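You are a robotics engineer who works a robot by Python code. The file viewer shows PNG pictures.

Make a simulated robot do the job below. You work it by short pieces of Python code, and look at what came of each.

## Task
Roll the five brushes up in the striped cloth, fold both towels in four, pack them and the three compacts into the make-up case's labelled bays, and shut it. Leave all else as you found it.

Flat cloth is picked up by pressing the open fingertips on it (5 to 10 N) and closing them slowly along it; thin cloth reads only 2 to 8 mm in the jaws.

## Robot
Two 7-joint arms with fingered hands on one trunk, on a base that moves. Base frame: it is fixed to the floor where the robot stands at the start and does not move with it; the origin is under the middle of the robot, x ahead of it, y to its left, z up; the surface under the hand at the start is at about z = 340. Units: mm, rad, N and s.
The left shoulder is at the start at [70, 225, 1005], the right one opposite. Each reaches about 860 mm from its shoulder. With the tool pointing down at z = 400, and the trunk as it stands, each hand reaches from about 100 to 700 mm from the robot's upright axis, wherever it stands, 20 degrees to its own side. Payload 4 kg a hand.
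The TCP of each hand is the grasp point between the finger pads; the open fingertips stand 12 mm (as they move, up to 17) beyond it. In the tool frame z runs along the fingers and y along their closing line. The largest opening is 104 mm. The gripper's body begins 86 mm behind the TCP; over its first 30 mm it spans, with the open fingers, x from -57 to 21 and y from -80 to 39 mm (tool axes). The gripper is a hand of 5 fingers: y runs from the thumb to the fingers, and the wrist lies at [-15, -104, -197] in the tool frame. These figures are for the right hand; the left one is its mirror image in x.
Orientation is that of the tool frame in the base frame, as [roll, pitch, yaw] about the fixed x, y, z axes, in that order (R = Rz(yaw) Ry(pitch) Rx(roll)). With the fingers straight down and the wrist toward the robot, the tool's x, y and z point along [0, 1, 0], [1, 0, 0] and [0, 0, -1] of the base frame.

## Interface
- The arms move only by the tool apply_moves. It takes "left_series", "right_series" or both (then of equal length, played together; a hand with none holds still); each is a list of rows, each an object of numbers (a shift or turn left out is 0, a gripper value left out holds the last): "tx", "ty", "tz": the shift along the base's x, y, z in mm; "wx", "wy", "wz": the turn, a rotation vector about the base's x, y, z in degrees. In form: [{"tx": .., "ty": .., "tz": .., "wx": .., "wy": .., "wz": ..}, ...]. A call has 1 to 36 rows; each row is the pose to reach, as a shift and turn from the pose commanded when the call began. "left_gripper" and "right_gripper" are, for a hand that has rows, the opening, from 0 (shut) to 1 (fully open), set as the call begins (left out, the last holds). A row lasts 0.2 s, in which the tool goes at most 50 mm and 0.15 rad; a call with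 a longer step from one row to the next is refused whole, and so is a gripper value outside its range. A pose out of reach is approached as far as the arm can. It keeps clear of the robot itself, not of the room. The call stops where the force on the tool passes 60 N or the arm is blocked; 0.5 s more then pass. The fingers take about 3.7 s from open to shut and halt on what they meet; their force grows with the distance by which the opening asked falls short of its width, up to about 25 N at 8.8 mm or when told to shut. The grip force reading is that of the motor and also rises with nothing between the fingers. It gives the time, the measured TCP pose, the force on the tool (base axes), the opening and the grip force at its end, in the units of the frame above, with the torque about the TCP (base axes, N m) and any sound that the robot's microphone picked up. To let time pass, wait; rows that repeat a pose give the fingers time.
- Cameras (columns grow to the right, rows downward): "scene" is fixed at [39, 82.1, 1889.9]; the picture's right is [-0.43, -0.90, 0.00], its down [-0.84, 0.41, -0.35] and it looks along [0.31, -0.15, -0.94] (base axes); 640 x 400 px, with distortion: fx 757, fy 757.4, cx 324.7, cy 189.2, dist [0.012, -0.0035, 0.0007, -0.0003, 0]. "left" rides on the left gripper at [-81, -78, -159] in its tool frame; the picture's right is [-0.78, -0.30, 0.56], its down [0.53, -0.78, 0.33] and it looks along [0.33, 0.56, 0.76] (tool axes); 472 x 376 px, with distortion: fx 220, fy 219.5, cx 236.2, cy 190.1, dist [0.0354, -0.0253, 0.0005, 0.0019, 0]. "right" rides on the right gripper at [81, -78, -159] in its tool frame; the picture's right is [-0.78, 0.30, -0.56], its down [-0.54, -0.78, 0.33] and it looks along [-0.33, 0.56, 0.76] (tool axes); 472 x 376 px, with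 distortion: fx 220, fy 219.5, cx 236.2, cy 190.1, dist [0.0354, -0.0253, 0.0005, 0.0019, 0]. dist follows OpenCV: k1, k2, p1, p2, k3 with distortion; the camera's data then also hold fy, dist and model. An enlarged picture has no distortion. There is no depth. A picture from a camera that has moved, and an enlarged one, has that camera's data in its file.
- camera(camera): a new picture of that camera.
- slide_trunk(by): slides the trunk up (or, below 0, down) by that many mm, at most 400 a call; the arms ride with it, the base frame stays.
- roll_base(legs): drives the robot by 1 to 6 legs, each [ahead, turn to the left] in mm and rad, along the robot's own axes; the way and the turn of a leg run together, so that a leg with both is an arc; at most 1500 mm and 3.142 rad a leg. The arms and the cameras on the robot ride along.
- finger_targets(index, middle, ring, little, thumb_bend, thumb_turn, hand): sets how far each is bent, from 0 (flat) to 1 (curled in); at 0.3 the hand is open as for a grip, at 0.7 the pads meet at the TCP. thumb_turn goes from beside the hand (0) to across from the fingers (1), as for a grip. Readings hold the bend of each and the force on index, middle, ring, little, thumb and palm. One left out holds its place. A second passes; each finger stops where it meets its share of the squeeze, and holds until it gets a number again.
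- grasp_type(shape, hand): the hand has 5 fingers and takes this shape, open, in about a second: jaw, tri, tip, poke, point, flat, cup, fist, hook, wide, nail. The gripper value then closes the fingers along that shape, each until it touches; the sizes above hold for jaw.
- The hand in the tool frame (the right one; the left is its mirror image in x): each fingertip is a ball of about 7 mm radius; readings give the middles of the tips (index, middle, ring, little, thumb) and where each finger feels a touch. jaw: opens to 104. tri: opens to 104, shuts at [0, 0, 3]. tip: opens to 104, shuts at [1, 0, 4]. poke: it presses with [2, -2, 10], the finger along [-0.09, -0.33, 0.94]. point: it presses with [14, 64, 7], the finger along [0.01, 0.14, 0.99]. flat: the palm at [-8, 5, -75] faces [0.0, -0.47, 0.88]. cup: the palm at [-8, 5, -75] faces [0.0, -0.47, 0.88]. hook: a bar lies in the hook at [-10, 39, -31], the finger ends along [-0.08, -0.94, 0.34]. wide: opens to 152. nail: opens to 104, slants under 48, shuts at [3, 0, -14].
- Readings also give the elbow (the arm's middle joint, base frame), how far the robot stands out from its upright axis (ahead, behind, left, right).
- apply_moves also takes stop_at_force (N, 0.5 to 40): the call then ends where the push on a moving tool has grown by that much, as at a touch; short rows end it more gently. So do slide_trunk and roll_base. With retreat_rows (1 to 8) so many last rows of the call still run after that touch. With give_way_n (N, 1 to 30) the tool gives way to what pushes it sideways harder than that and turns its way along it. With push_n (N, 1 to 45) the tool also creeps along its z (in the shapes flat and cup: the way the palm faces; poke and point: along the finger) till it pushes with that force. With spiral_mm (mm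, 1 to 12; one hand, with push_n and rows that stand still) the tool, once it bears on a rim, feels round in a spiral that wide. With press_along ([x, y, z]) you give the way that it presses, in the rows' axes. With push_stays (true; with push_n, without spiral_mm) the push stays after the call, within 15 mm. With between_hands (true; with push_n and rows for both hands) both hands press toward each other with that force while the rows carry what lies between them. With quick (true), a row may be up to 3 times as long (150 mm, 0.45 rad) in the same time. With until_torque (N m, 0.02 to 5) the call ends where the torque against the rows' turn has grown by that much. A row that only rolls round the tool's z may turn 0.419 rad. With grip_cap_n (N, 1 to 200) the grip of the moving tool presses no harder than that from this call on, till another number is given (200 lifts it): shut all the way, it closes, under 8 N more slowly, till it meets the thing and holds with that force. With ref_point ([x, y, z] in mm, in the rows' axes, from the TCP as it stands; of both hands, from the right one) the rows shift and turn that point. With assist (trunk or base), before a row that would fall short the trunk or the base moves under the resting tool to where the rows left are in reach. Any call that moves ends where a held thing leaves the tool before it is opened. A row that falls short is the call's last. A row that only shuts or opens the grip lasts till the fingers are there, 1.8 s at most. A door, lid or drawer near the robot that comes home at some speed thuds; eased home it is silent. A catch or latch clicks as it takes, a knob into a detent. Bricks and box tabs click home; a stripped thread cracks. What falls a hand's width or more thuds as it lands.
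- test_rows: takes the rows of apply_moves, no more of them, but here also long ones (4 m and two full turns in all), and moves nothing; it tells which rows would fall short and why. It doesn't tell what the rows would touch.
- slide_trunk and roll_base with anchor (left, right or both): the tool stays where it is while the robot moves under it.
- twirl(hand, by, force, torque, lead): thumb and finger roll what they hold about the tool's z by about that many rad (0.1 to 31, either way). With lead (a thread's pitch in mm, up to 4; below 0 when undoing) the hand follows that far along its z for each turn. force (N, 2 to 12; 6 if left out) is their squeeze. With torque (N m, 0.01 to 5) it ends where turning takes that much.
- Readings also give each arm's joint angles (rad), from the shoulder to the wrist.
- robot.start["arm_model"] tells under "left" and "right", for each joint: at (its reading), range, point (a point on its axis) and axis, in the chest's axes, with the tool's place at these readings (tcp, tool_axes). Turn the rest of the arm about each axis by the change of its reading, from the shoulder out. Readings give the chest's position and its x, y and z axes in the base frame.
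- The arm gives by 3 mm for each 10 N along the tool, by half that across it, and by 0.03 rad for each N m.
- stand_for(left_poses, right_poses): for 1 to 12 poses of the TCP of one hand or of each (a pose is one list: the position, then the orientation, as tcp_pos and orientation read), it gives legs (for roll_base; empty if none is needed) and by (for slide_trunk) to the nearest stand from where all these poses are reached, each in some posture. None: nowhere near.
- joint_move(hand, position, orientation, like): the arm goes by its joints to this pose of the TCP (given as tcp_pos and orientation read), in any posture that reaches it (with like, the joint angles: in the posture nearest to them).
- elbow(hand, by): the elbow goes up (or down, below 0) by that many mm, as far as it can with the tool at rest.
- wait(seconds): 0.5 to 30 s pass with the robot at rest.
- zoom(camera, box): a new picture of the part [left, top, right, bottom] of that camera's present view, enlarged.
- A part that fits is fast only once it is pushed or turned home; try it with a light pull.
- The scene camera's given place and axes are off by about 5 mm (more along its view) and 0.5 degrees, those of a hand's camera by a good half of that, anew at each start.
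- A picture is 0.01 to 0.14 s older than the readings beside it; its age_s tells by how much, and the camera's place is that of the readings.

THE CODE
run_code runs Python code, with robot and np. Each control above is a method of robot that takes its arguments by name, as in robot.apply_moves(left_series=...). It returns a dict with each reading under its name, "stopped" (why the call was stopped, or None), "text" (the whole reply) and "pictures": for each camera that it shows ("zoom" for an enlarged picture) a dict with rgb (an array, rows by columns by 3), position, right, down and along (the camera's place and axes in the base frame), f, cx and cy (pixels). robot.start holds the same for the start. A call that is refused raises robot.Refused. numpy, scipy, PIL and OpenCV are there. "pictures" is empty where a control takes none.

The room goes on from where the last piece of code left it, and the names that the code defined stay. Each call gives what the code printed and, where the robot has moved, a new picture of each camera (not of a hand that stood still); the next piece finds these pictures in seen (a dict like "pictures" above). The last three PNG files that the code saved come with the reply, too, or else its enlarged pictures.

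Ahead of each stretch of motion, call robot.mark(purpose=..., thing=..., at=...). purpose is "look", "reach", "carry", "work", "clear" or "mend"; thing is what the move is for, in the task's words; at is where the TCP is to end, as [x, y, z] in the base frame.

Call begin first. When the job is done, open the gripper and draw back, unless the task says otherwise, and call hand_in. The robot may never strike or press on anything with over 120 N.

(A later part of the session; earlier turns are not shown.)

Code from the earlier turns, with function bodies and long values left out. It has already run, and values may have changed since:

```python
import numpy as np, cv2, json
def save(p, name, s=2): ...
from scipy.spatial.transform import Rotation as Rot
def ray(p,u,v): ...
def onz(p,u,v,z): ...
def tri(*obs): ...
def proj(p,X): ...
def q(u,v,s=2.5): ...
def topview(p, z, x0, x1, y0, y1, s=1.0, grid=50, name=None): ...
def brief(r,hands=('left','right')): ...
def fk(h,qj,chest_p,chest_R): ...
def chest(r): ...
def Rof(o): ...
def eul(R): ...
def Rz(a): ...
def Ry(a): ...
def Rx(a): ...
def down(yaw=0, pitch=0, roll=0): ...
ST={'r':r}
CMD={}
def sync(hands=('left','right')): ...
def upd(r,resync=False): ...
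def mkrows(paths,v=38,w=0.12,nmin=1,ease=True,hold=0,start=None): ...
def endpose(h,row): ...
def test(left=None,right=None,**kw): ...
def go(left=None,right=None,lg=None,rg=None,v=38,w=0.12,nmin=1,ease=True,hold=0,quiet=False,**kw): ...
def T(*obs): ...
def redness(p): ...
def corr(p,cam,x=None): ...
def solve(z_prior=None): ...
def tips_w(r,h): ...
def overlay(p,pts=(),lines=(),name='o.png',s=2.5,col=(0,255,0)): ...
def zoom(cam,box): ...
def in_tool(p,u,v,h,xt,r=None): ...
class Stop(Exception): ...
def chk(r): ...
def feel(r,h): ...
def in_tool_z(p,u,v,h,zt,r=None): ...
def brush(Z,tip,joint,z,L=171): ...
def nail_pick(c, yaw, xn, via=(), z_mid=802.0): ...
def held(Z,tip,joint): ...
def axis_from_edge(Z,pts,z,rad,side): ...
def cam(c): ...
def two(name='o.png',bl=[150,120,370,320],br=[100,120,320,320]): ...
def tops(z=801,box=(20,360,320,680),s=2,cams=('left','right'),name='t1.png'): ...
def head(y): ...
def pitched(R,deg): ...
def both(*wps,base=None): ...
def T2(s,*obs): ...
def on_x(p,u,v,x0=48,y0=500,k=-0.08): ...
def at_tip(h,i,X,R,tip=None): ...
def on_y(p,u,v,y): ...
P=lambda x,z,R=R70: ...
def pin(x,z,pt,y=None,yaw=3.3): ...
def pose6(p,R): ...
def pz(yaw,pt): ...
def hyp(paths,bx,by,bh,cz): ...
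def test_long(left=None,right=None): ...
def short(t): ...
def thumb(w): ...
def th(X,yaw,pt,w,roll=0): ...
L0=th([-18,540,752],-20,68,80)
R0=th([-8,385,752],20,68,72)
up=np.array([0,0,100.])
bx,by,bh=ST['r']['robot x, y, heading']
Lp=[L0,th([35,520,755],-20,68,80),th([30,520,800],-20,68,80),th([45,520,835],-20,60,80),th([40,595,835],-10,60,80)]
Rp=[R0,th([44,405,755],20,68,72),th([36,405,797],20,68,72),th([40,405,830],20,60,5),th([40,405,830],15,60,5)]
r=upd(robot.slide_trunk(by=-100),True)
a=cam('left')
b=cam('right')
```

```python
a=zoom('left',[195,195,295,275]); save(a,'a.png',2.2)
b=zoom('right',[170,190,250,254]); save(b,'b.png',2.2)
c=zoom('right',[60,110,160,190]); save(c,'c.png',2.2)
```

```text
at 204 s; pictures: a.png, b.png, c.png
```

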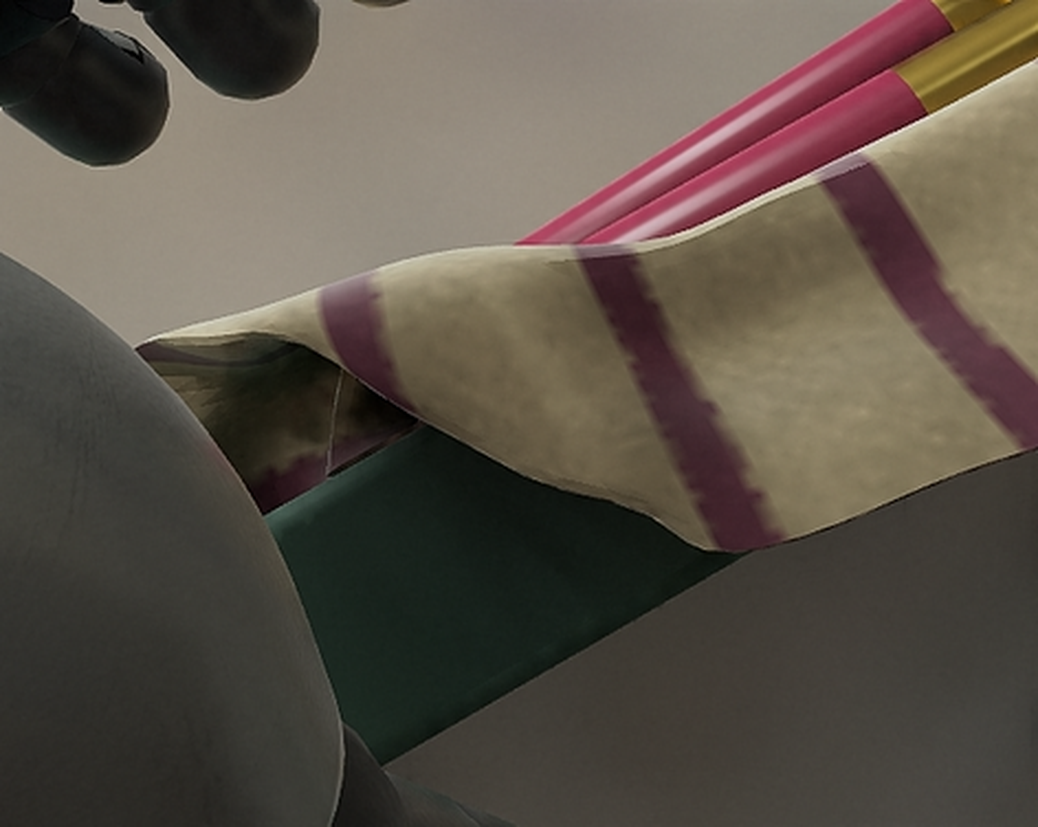

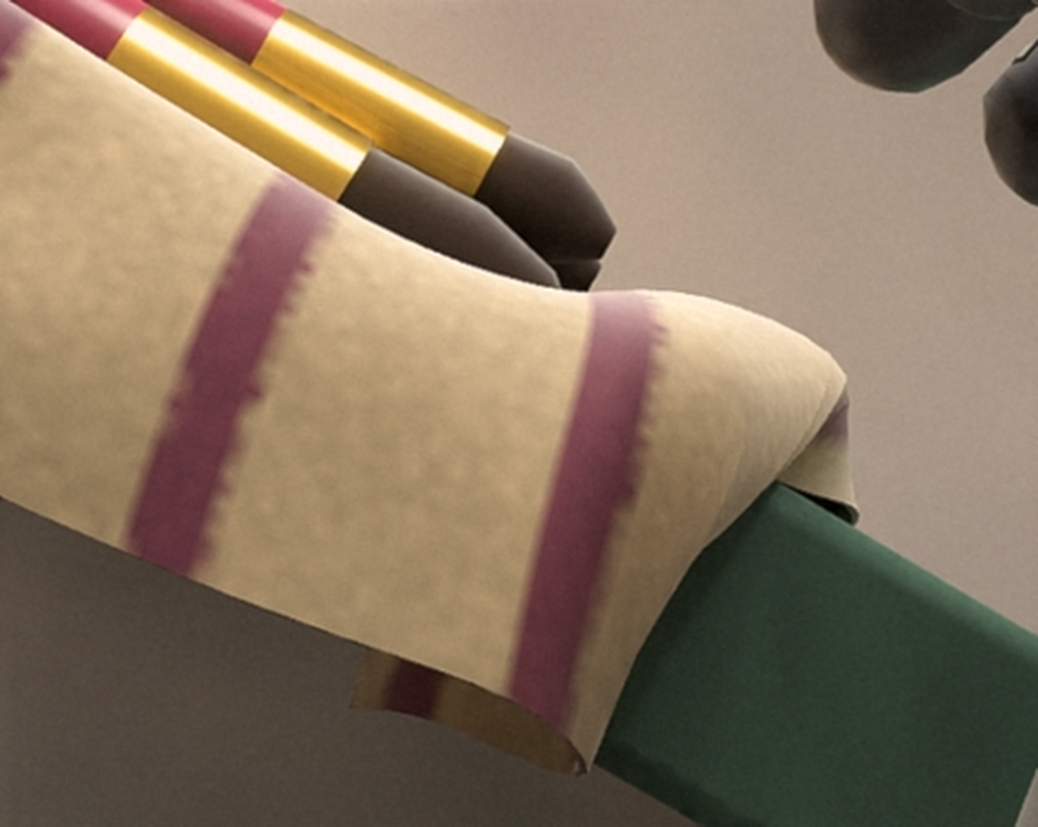

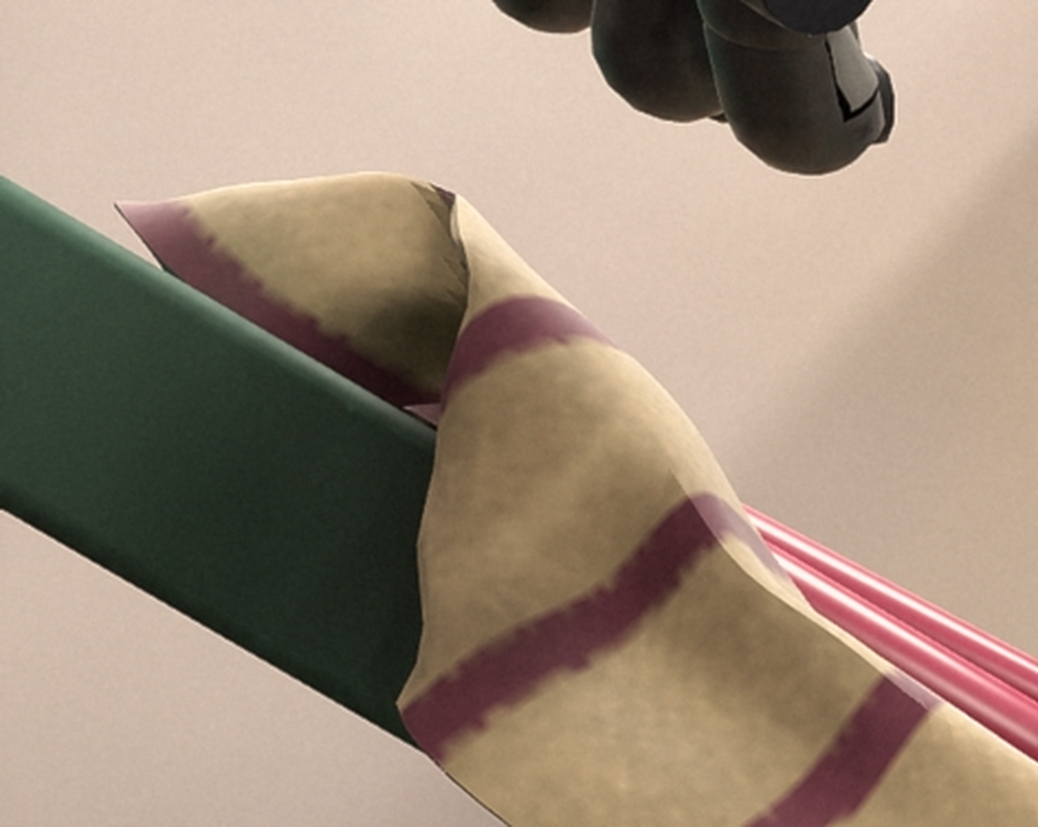

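```python
Lp=[th([18,521,752],-23,68,80),th([36,516,757],-24,68,80),th([36,516,785],-24,68,80),th([37,516,812],-24,68,80),th([49,518,836],-24,68,80)]
Rp=[th([20,422,750],23,68,72),th([43,431,756],24,68,72),th([43,431,785],24,68,72),th([43,431,811],24,68,72),th([50,429,826],24,68,72)]
t=test(left=Lp,right=Rp,v=12)
if 'every row' in t['text']:
    robot.mark(purpose='work',thing='striped cloth',at=Lp[-1][0].tolist())
    r=go(left=Lp,right=Rp,v=12,stop_at_force=15)
    a=zoom('left',[150,150,370,326]); save(a,'a.png',2.4)
    b=zoom('right',[100,150,320,326]); save(b,'b.png',2.4)
```

```text
15 rows: every row is in reach
left fingertips at the last pose, as now bent (base frame): [[80.0, 498.0, 923.0], [87.0, 513.0, 923.0], [91.0, 530.0, 924.0], [85.0, 549.0, 930.0], [49.0, 518.0, 835.0]]
right fingertips at the last pose, as now bent (base frame): [[77.0, 448.0, 905.0], [84.0, 433.0, 905.0], [89.0, 416.0, 907.0], [83.0, 397.0, 912.0], [49.0, 429.0, 825.0]]
t 210.6 stopped: None | base [-340.9, 217.2, 0.292] chest [-343.0, 217.0, 1228.7]
  left pos [63.2, 511.2, 880.7] ori [1.955, 0.007, 1.151] F [1.2, -4.7, -0.5] w 78.3 gf 0.0 elbow [-327.0, 740.0, 1066.0]
  right pos [62.0, 434.7, 867.4] ori [1.955, -0.003, 1.989] F [-1.1, -1.6, -1.0] w 73.5 gf 0.0 elbow [-90.0, 33.0, 922.0]
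at 211 s; pictures: scene, right, left, a.png, b.png
```

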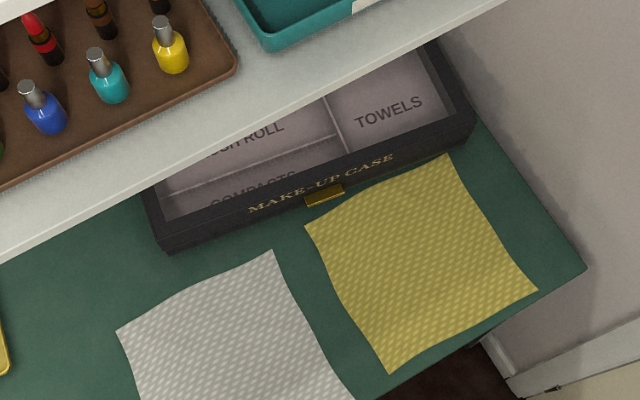

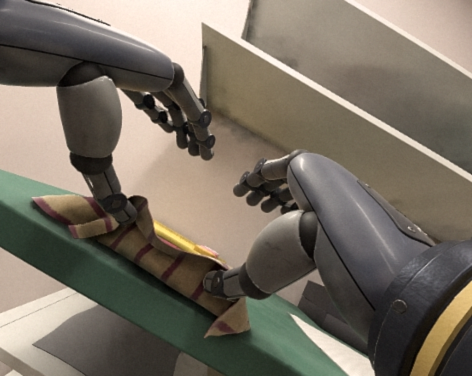

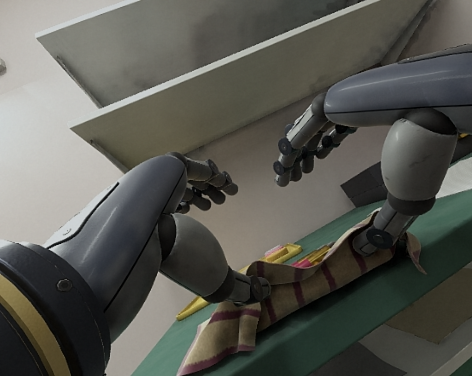

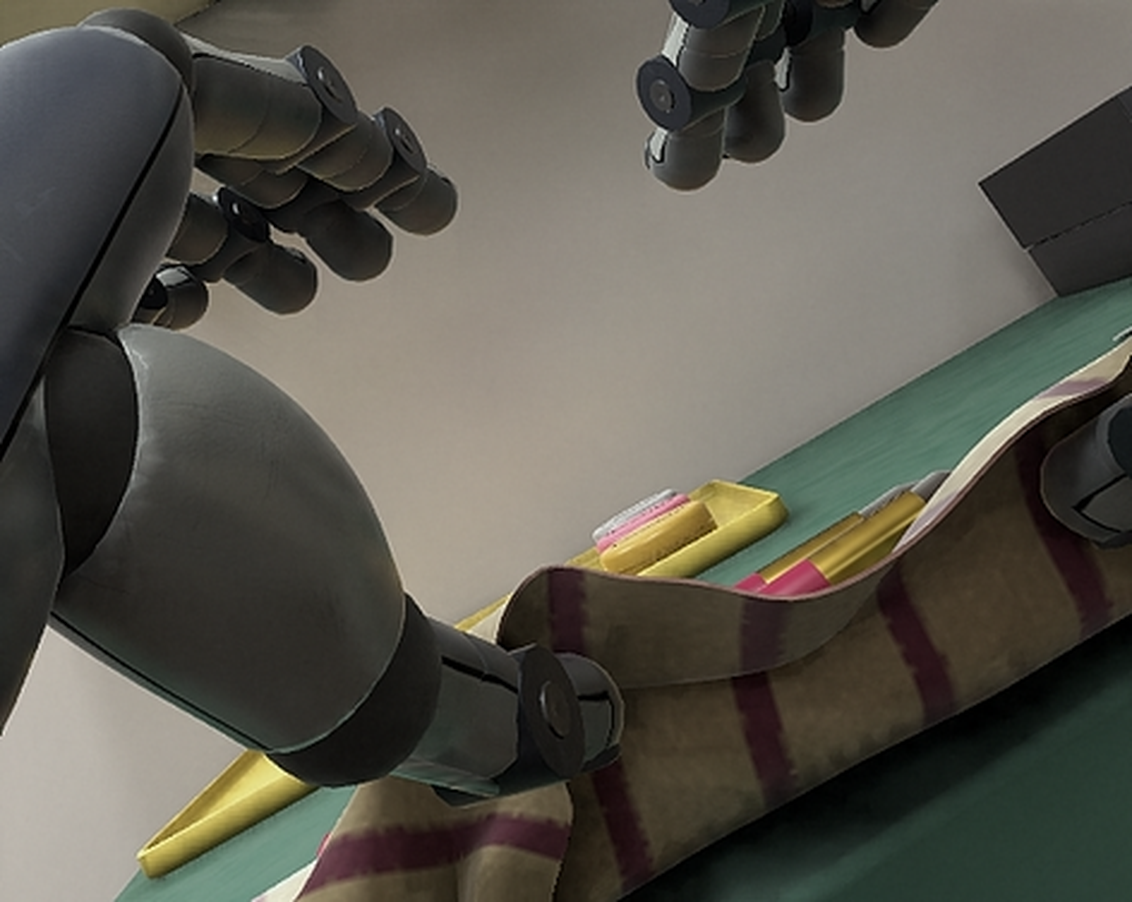

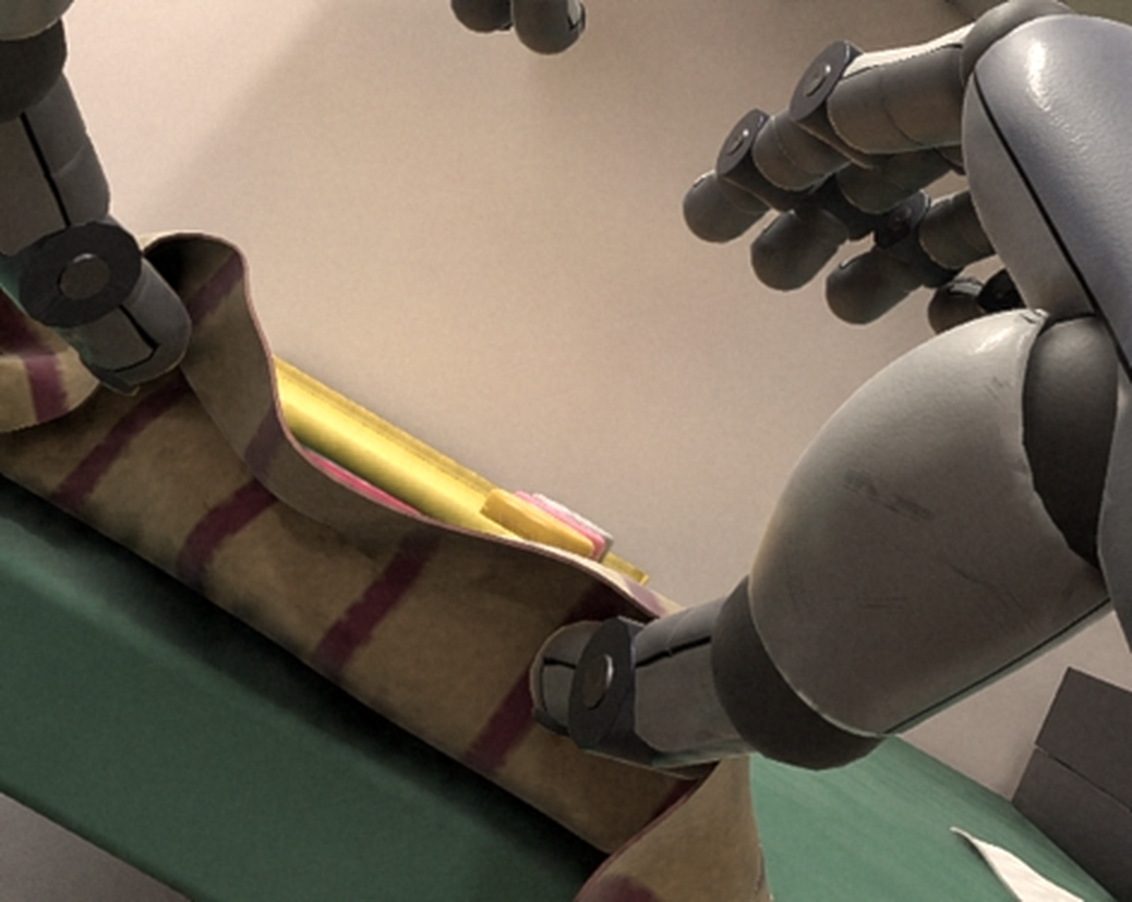

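```python
a=zoom('left',[160,240,330,376]); save(a,'a.png',2.4)
b=zoom('right',[20,150,180,278]); save(b,'b.png',2.4)
c=zoom('left',[320,180,460,292]); save(c,'c.png',2.4)
```

```text
at 211 s; pictures: a.png, b.png, c.png
```

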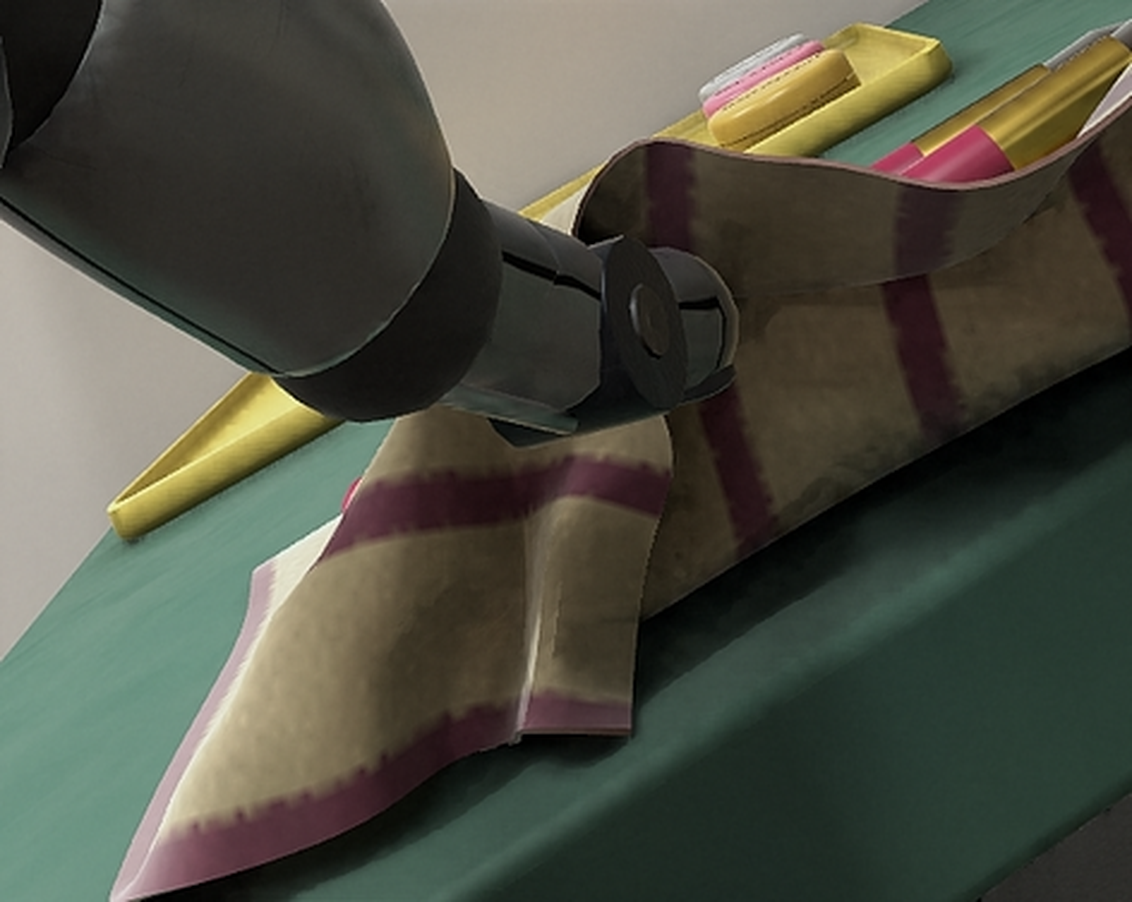

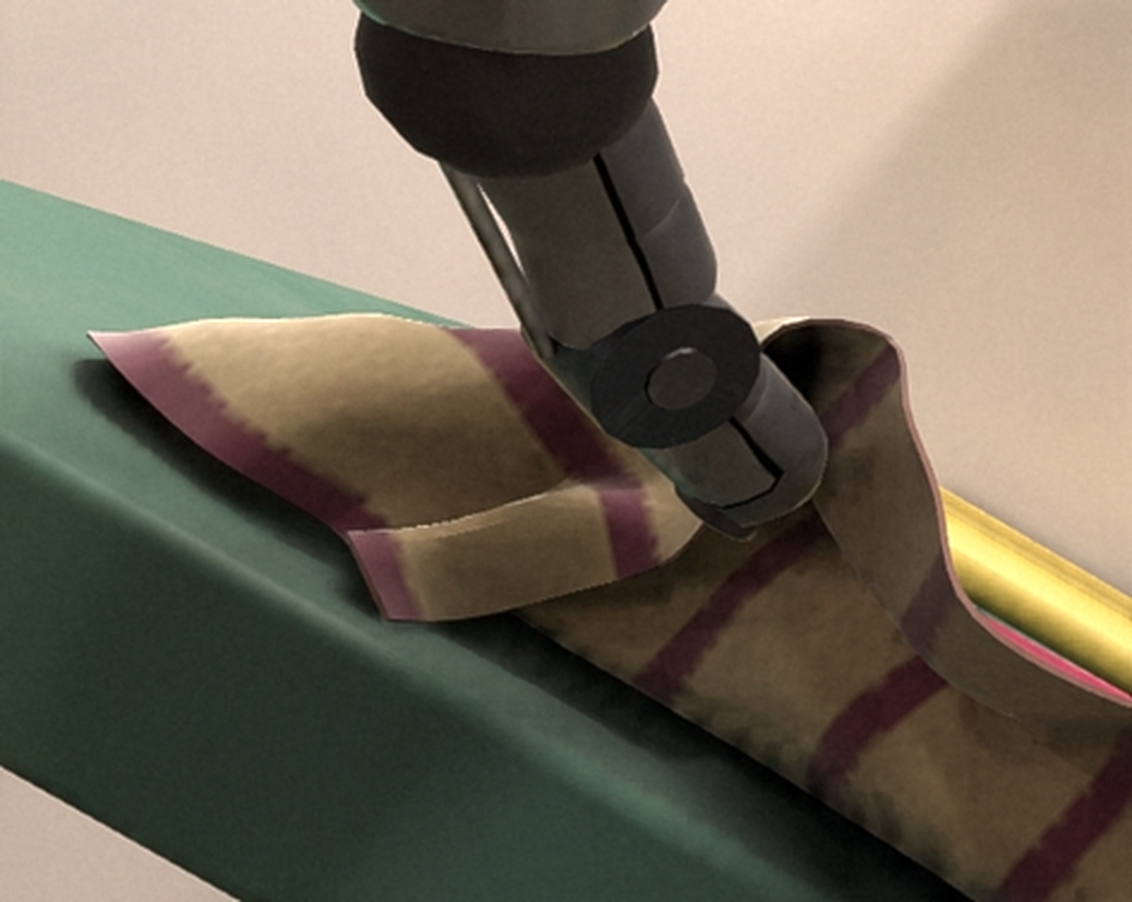

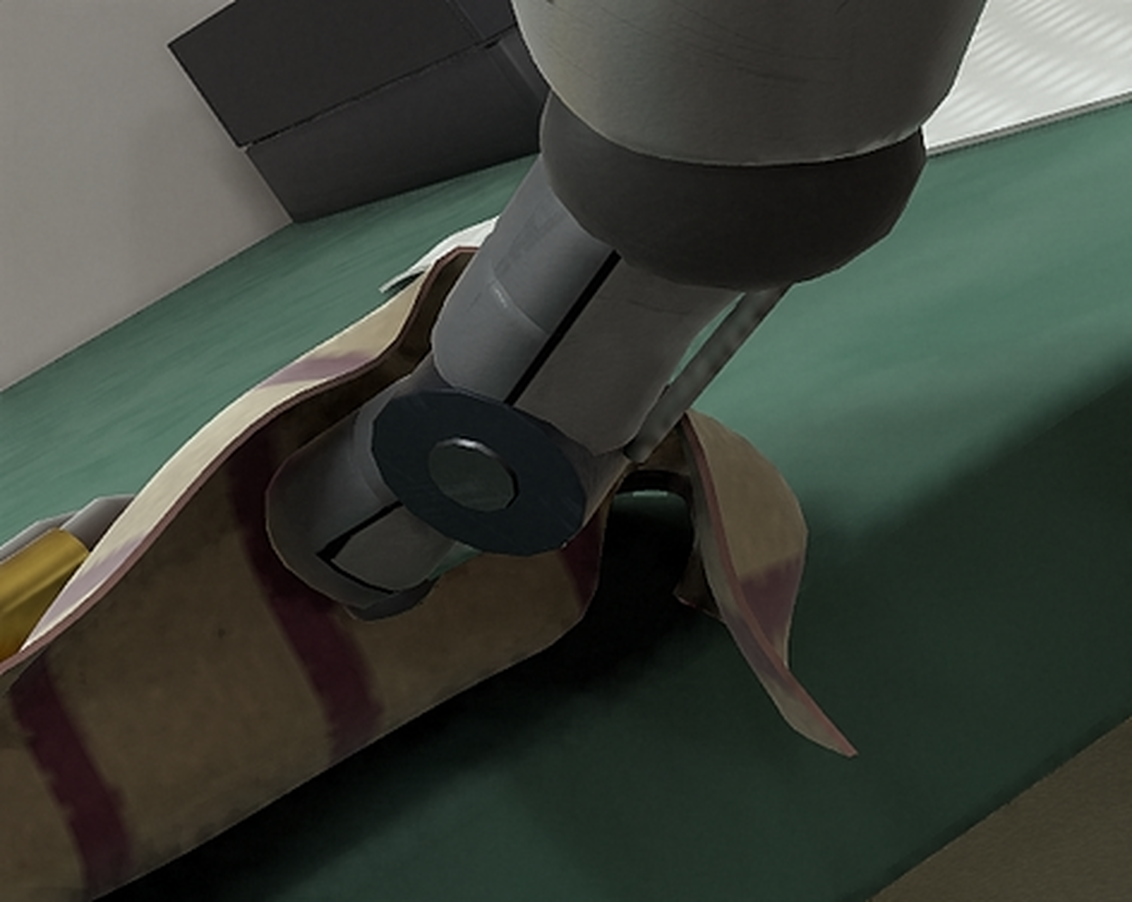

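```python
for nm,pa,pb in [('s5e',(672,141),(897,355)),('s4e',(930,185),(955,580)),('s7e',(668,492),(640,572)),('corner',(630,735),(388,620)),('V18',(516,740),(347,533)),('V38',(110,897),(90,333)),
  ('s5r1',(690,300),(825,440)),('s4r1',(915,275),(925,650)),('s5b',(755,545),(655,690)),('s4b',(945,435),(830,780)),('s7r1',(545,487),(615,485))]:
    print(nm,T2(2.4,(a,*pa),(b,*pb)))
d=zoom('right',[150,240,290,352]); save(d,'d.png',2.4)
print(tips_w(ST['r'],'left')[4],tips_w(ST['r'],'right')[4])
```

```text
s5e (array([ 39.9, 505.2, 852.3]), [0.4, 0.4])
s4e (array([ 31.9, 483.6, 836. ]), [0.1, 0.1])
s7e (array([ 62.9, 525.8, 815.2]), [0.3, 0.3])
corner (array([ 49.2, 540.2, 800.3]), [0.5, 0.5])
V18 (array([ 52.6, 552.2, 804.6]), [0.7, 0.7])
V38 (array([ 75.8, 611.1, 804.2]), [0.1, 0.1])
s5r1 (array([ 49.5, 511.4, 837.6]), [2.9, 2.9])
s4r1 (array([ 50.5, 487.8, 825.4]), [0.7, 0.7])
s5b (array([ 72.7, 520.1, 802.4]), [0.4, 0.4])
s4b (array([ 64. , 492.9, 805.3]), [1.0, 1.0])
s7r1 (array([ 74.4, 540.5, 820.3]), [0.6, 0.6])
[ 48.8 516.5 835.9] [ 49.7 428.9 824.8]
at 211 s; pictures: d.png
```

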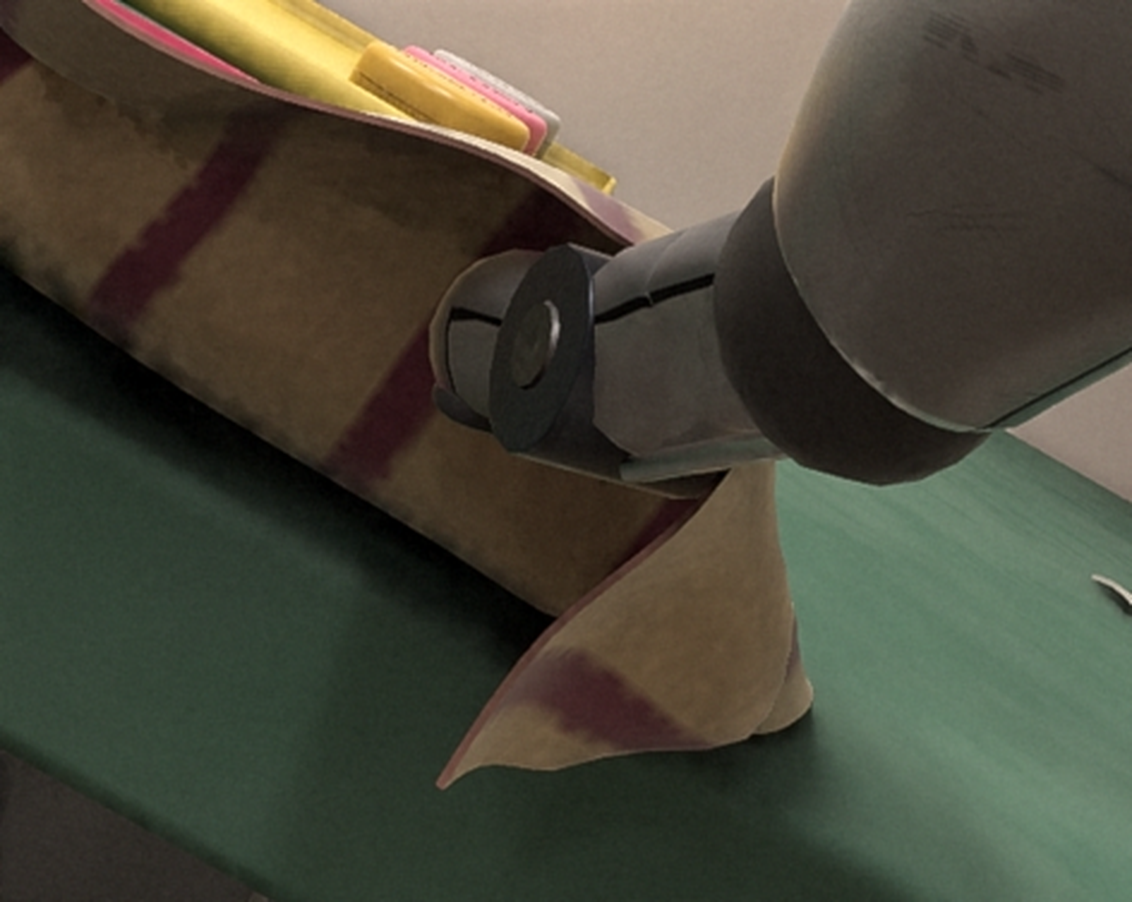

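```python
def closing(X0,X1,y0,y1,p0,p1,w0,w1=2,n=15,rate=28.):
    out=[]
    for i in range(1,n+1):
        f=i/n; w=max(w1,w0-rate*0.2*i)
        g=min(1,f*1.4)
        out.append(th(np.array(X0)*(1-g)+np.array(X1)*g,y0+(y1-y0)*g,p0+(p1-p0)*g,w))
    return out
def rows_of(h,path):
    p0,R0=CMD[h];L=[]
    for p,R in path:
        d=np.array(p)-p0;w=Rot.from_matrix(R@R0.T).as_rotvec(degrees=True)
        L.append(dict(tx=float(d[0]),ty=float(d[1]),tz=float(d[2]),wx=float(w[0]),wy=float(w[1]),wz=float(w[2])))
    return L
def play(left=None,right=None,lg=None,rg=None,quiet=False,**kw):
    paths={h:p for h,p in (('left',left),('right',right)) if p}
    rows={h+'_series':rows_of(h,p) for h,p in paths.items()}
    if lg is not None: kw['left_gripper']=float(lg)
    if rg is not None: kw['right_gripper']=float(rg)
    r=robot.apply_moves(**rows,**kw); upd(r)
    for h,p in paths.items():
        e=(np.array(p[-1][0],float),p[-1][1]); m=np.array(r[h+'_tcp_pos'])
        if r['stopped'] or 'push_n' in kw or 'give_way_n' in kw or np.linalg.norm(m-e[0])>6: sync([h])
        else: CMD[h]=e
    if not quiet: brief(r,list(paths))
    return r
Lc=closing([49,518,836],[47,517,832],-24,-20,68,52,78,n=16)
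Rc=closing([50,429,826],[50,410,826],24,18,68,55,73,n=16)
print(test_long(left=Lc,right=Rc))
robot.mark(purpose='work',thing='striped cloth',at=Lc[-1][0].tolist())
r=play(left=Lc,right=Rc,lg=0,rg=0,grip_cap_n=14)
a=zoom('left',[160,180,400,372]); save(a,'a.png',2.4)
b=zoom('right',[40,120,300,328]); save(b,'b.png',2.4)
```

```text
every row is in reach
t 214.5 stopped: None | base [-340.9, 217.2, 0.292] chest [-343.1, 217.1, 1228.7]
  left pos [49.9, 515.9, 839.8] ori [2.236, 0.0, 1.22] F [1.5, -3.9, 1.2] w 0.0 gf 5.2 elbow [-344.0, 747.0, 1078.0]
  right pos [51.8, 410.9, 834.3] ori [2.176, -0.002, 1.888] F [0.4, -1.3, 3.7] w 0.0 gf 13.6 elbow [-116.0, 24.0, 913.0]
at 215 s; pictures: scene, right, left, a.png, b.png
```

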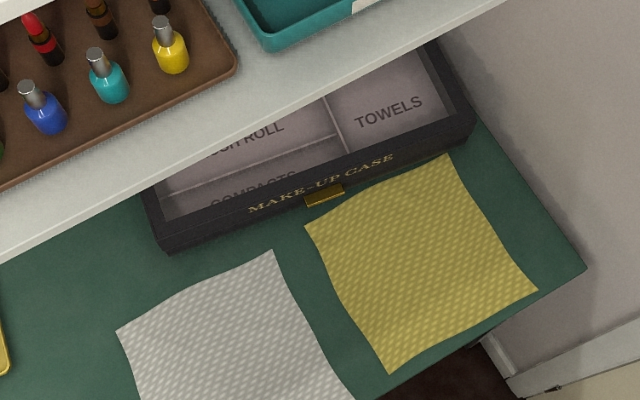

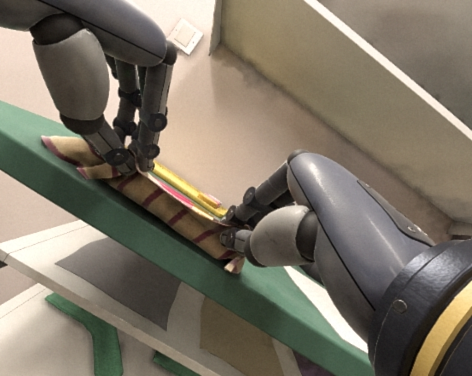

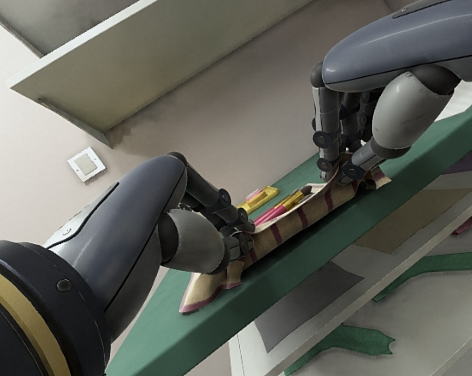

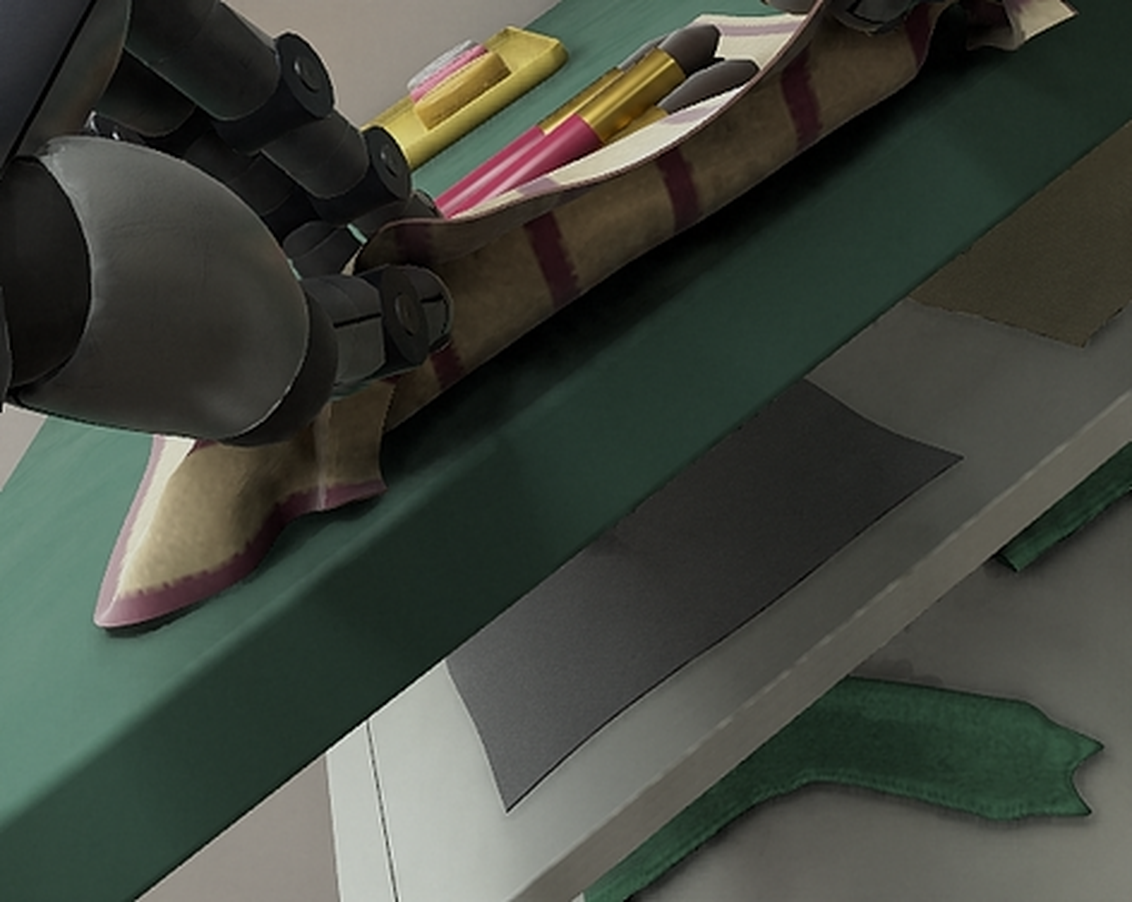

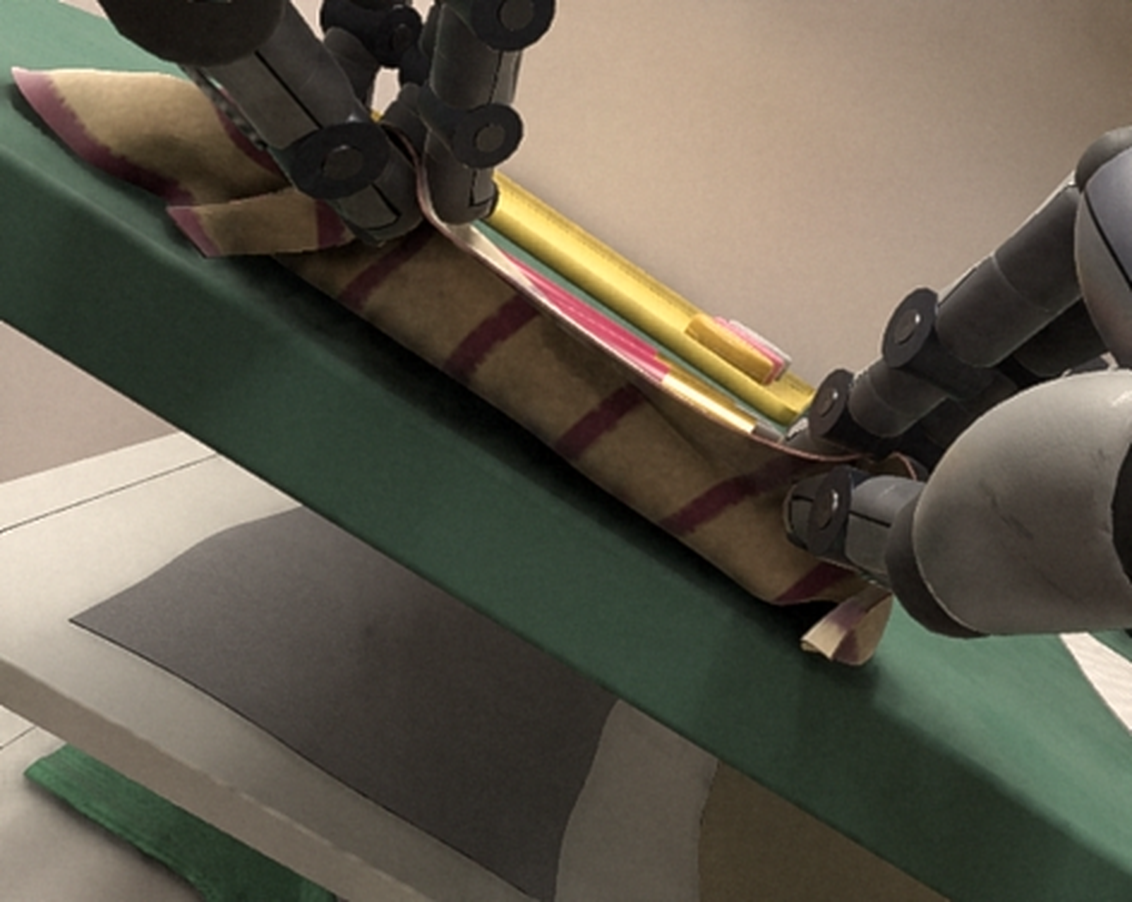

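```python
Lq=(np.array([14,521,846.]),down(-18,58)); Rq=(np.array([26,412,842.]),down(18,58))
print(test_long(left=[Lq],right=[Rq]))
robot.mark(purpose='work',thing='striped cloth',at=Lq[0].tolist())
r=go(left=[Lq],right=[Rq],v=8)
a=zoom('left',[140,170,400,376]); save(a,'a.png',2.4)
b=zoom('right',[30,110,300,326]); save(b,'b.png',2.4)
```

```text
every row is in reach
t 217.0 stopped: None | base [-340.9, 217.2, 0.292] chest [-343.1, 217.0, 1228.7]
  left pos [14.0, 519.9, 845.1] ori [2.127, 0.007, 1.255] F [4.5, -7.1, 1.1] w 0.0 gf 14.6 elbow [-362.0, 746.0, 1079.0]
  right pos [24.9, 413.2, 841.4] ori [2.124, -0.006, 1.89] F [1.6, 0.2, 2.0] w 0.0 gf 14.2 elbow [-129.0, 27.0, 909.0]
at 217 s; pictures: scene, right, left, a.png, b.png
```

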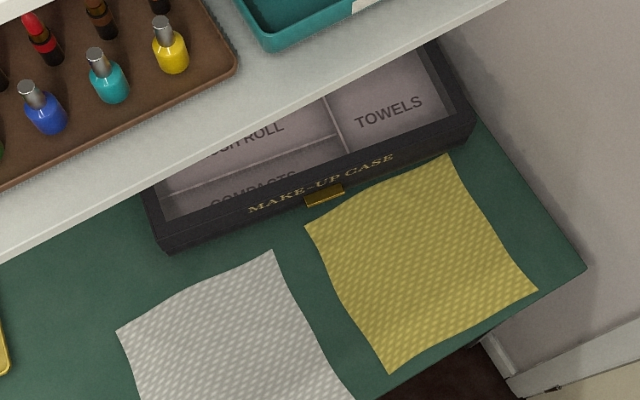

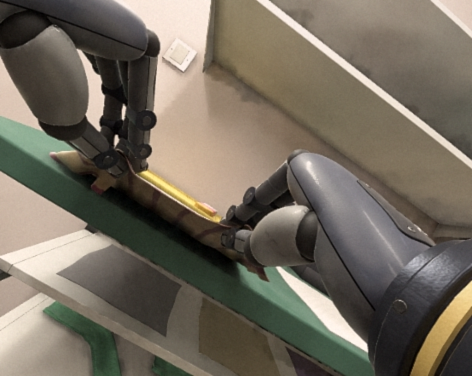

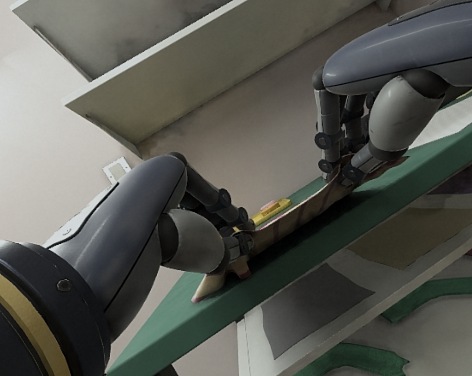

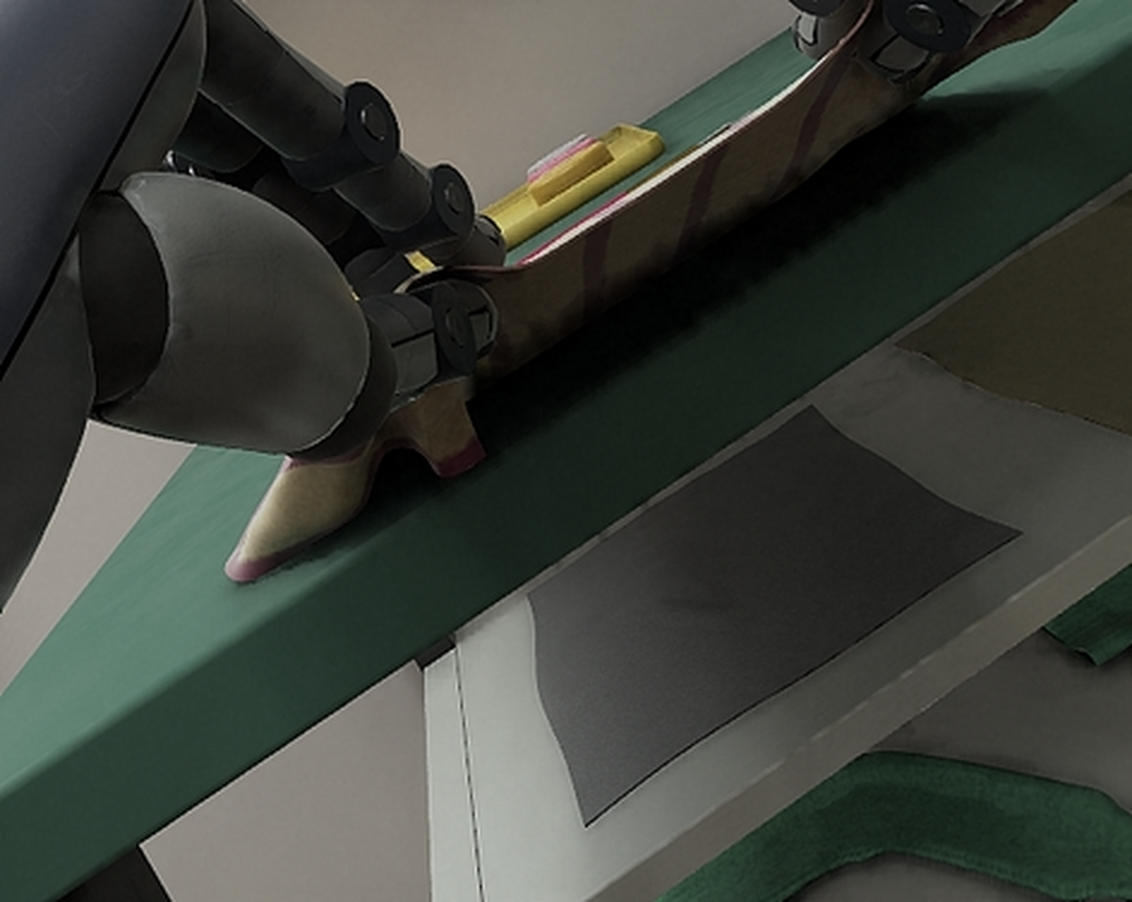

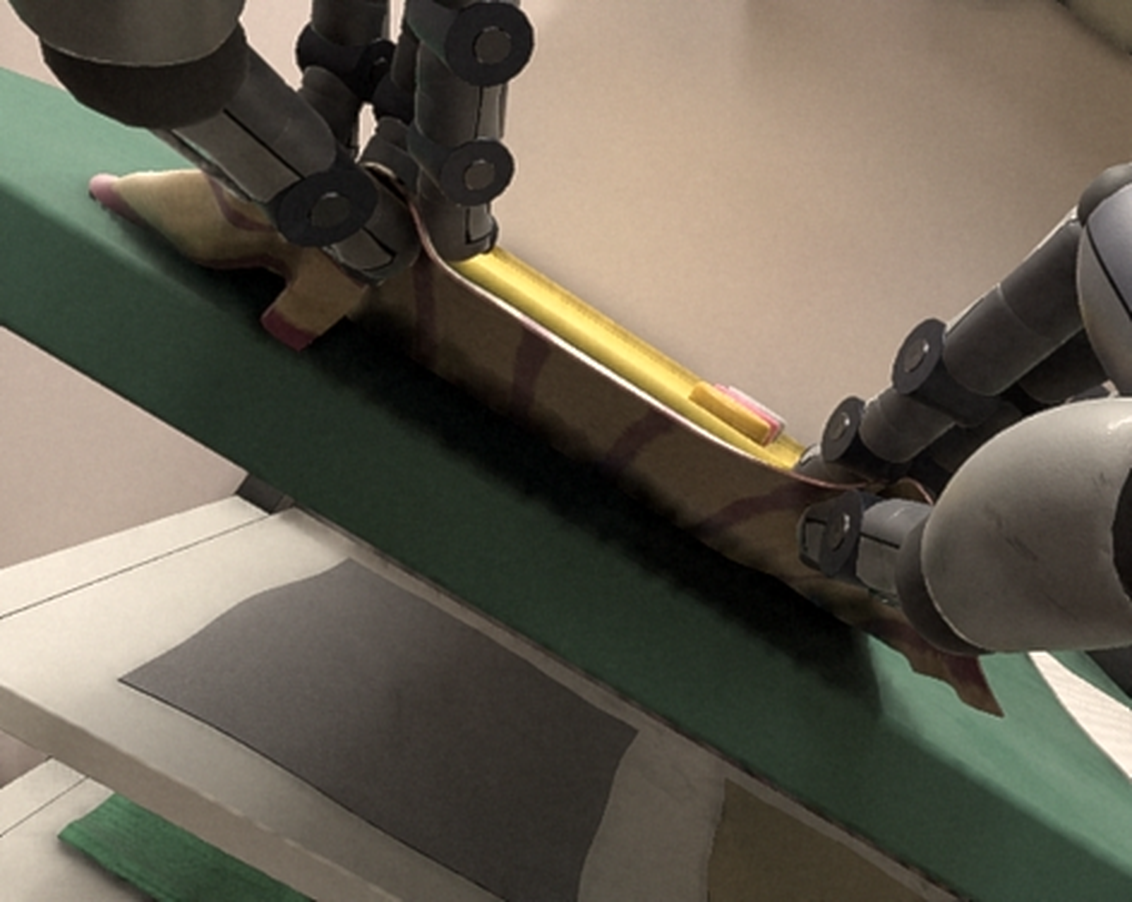

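```python
a=zoom('left',[180,215,290,303+0]); save(a,'a.png',2.4)
b=zoom('right',[45,130,155,218]); save(b,'b.png',2.4)
print(tips_w(ST['r'],'left').round())
```

```text
[[ 15. 511. 845.]
 [ 22. 529. 843.]
 [ 21. 547. 844.]
 [ 39. 557. 888.]
 [ 12. 520. 836.]]
at 217 s; pictures: a.png, b.png
```

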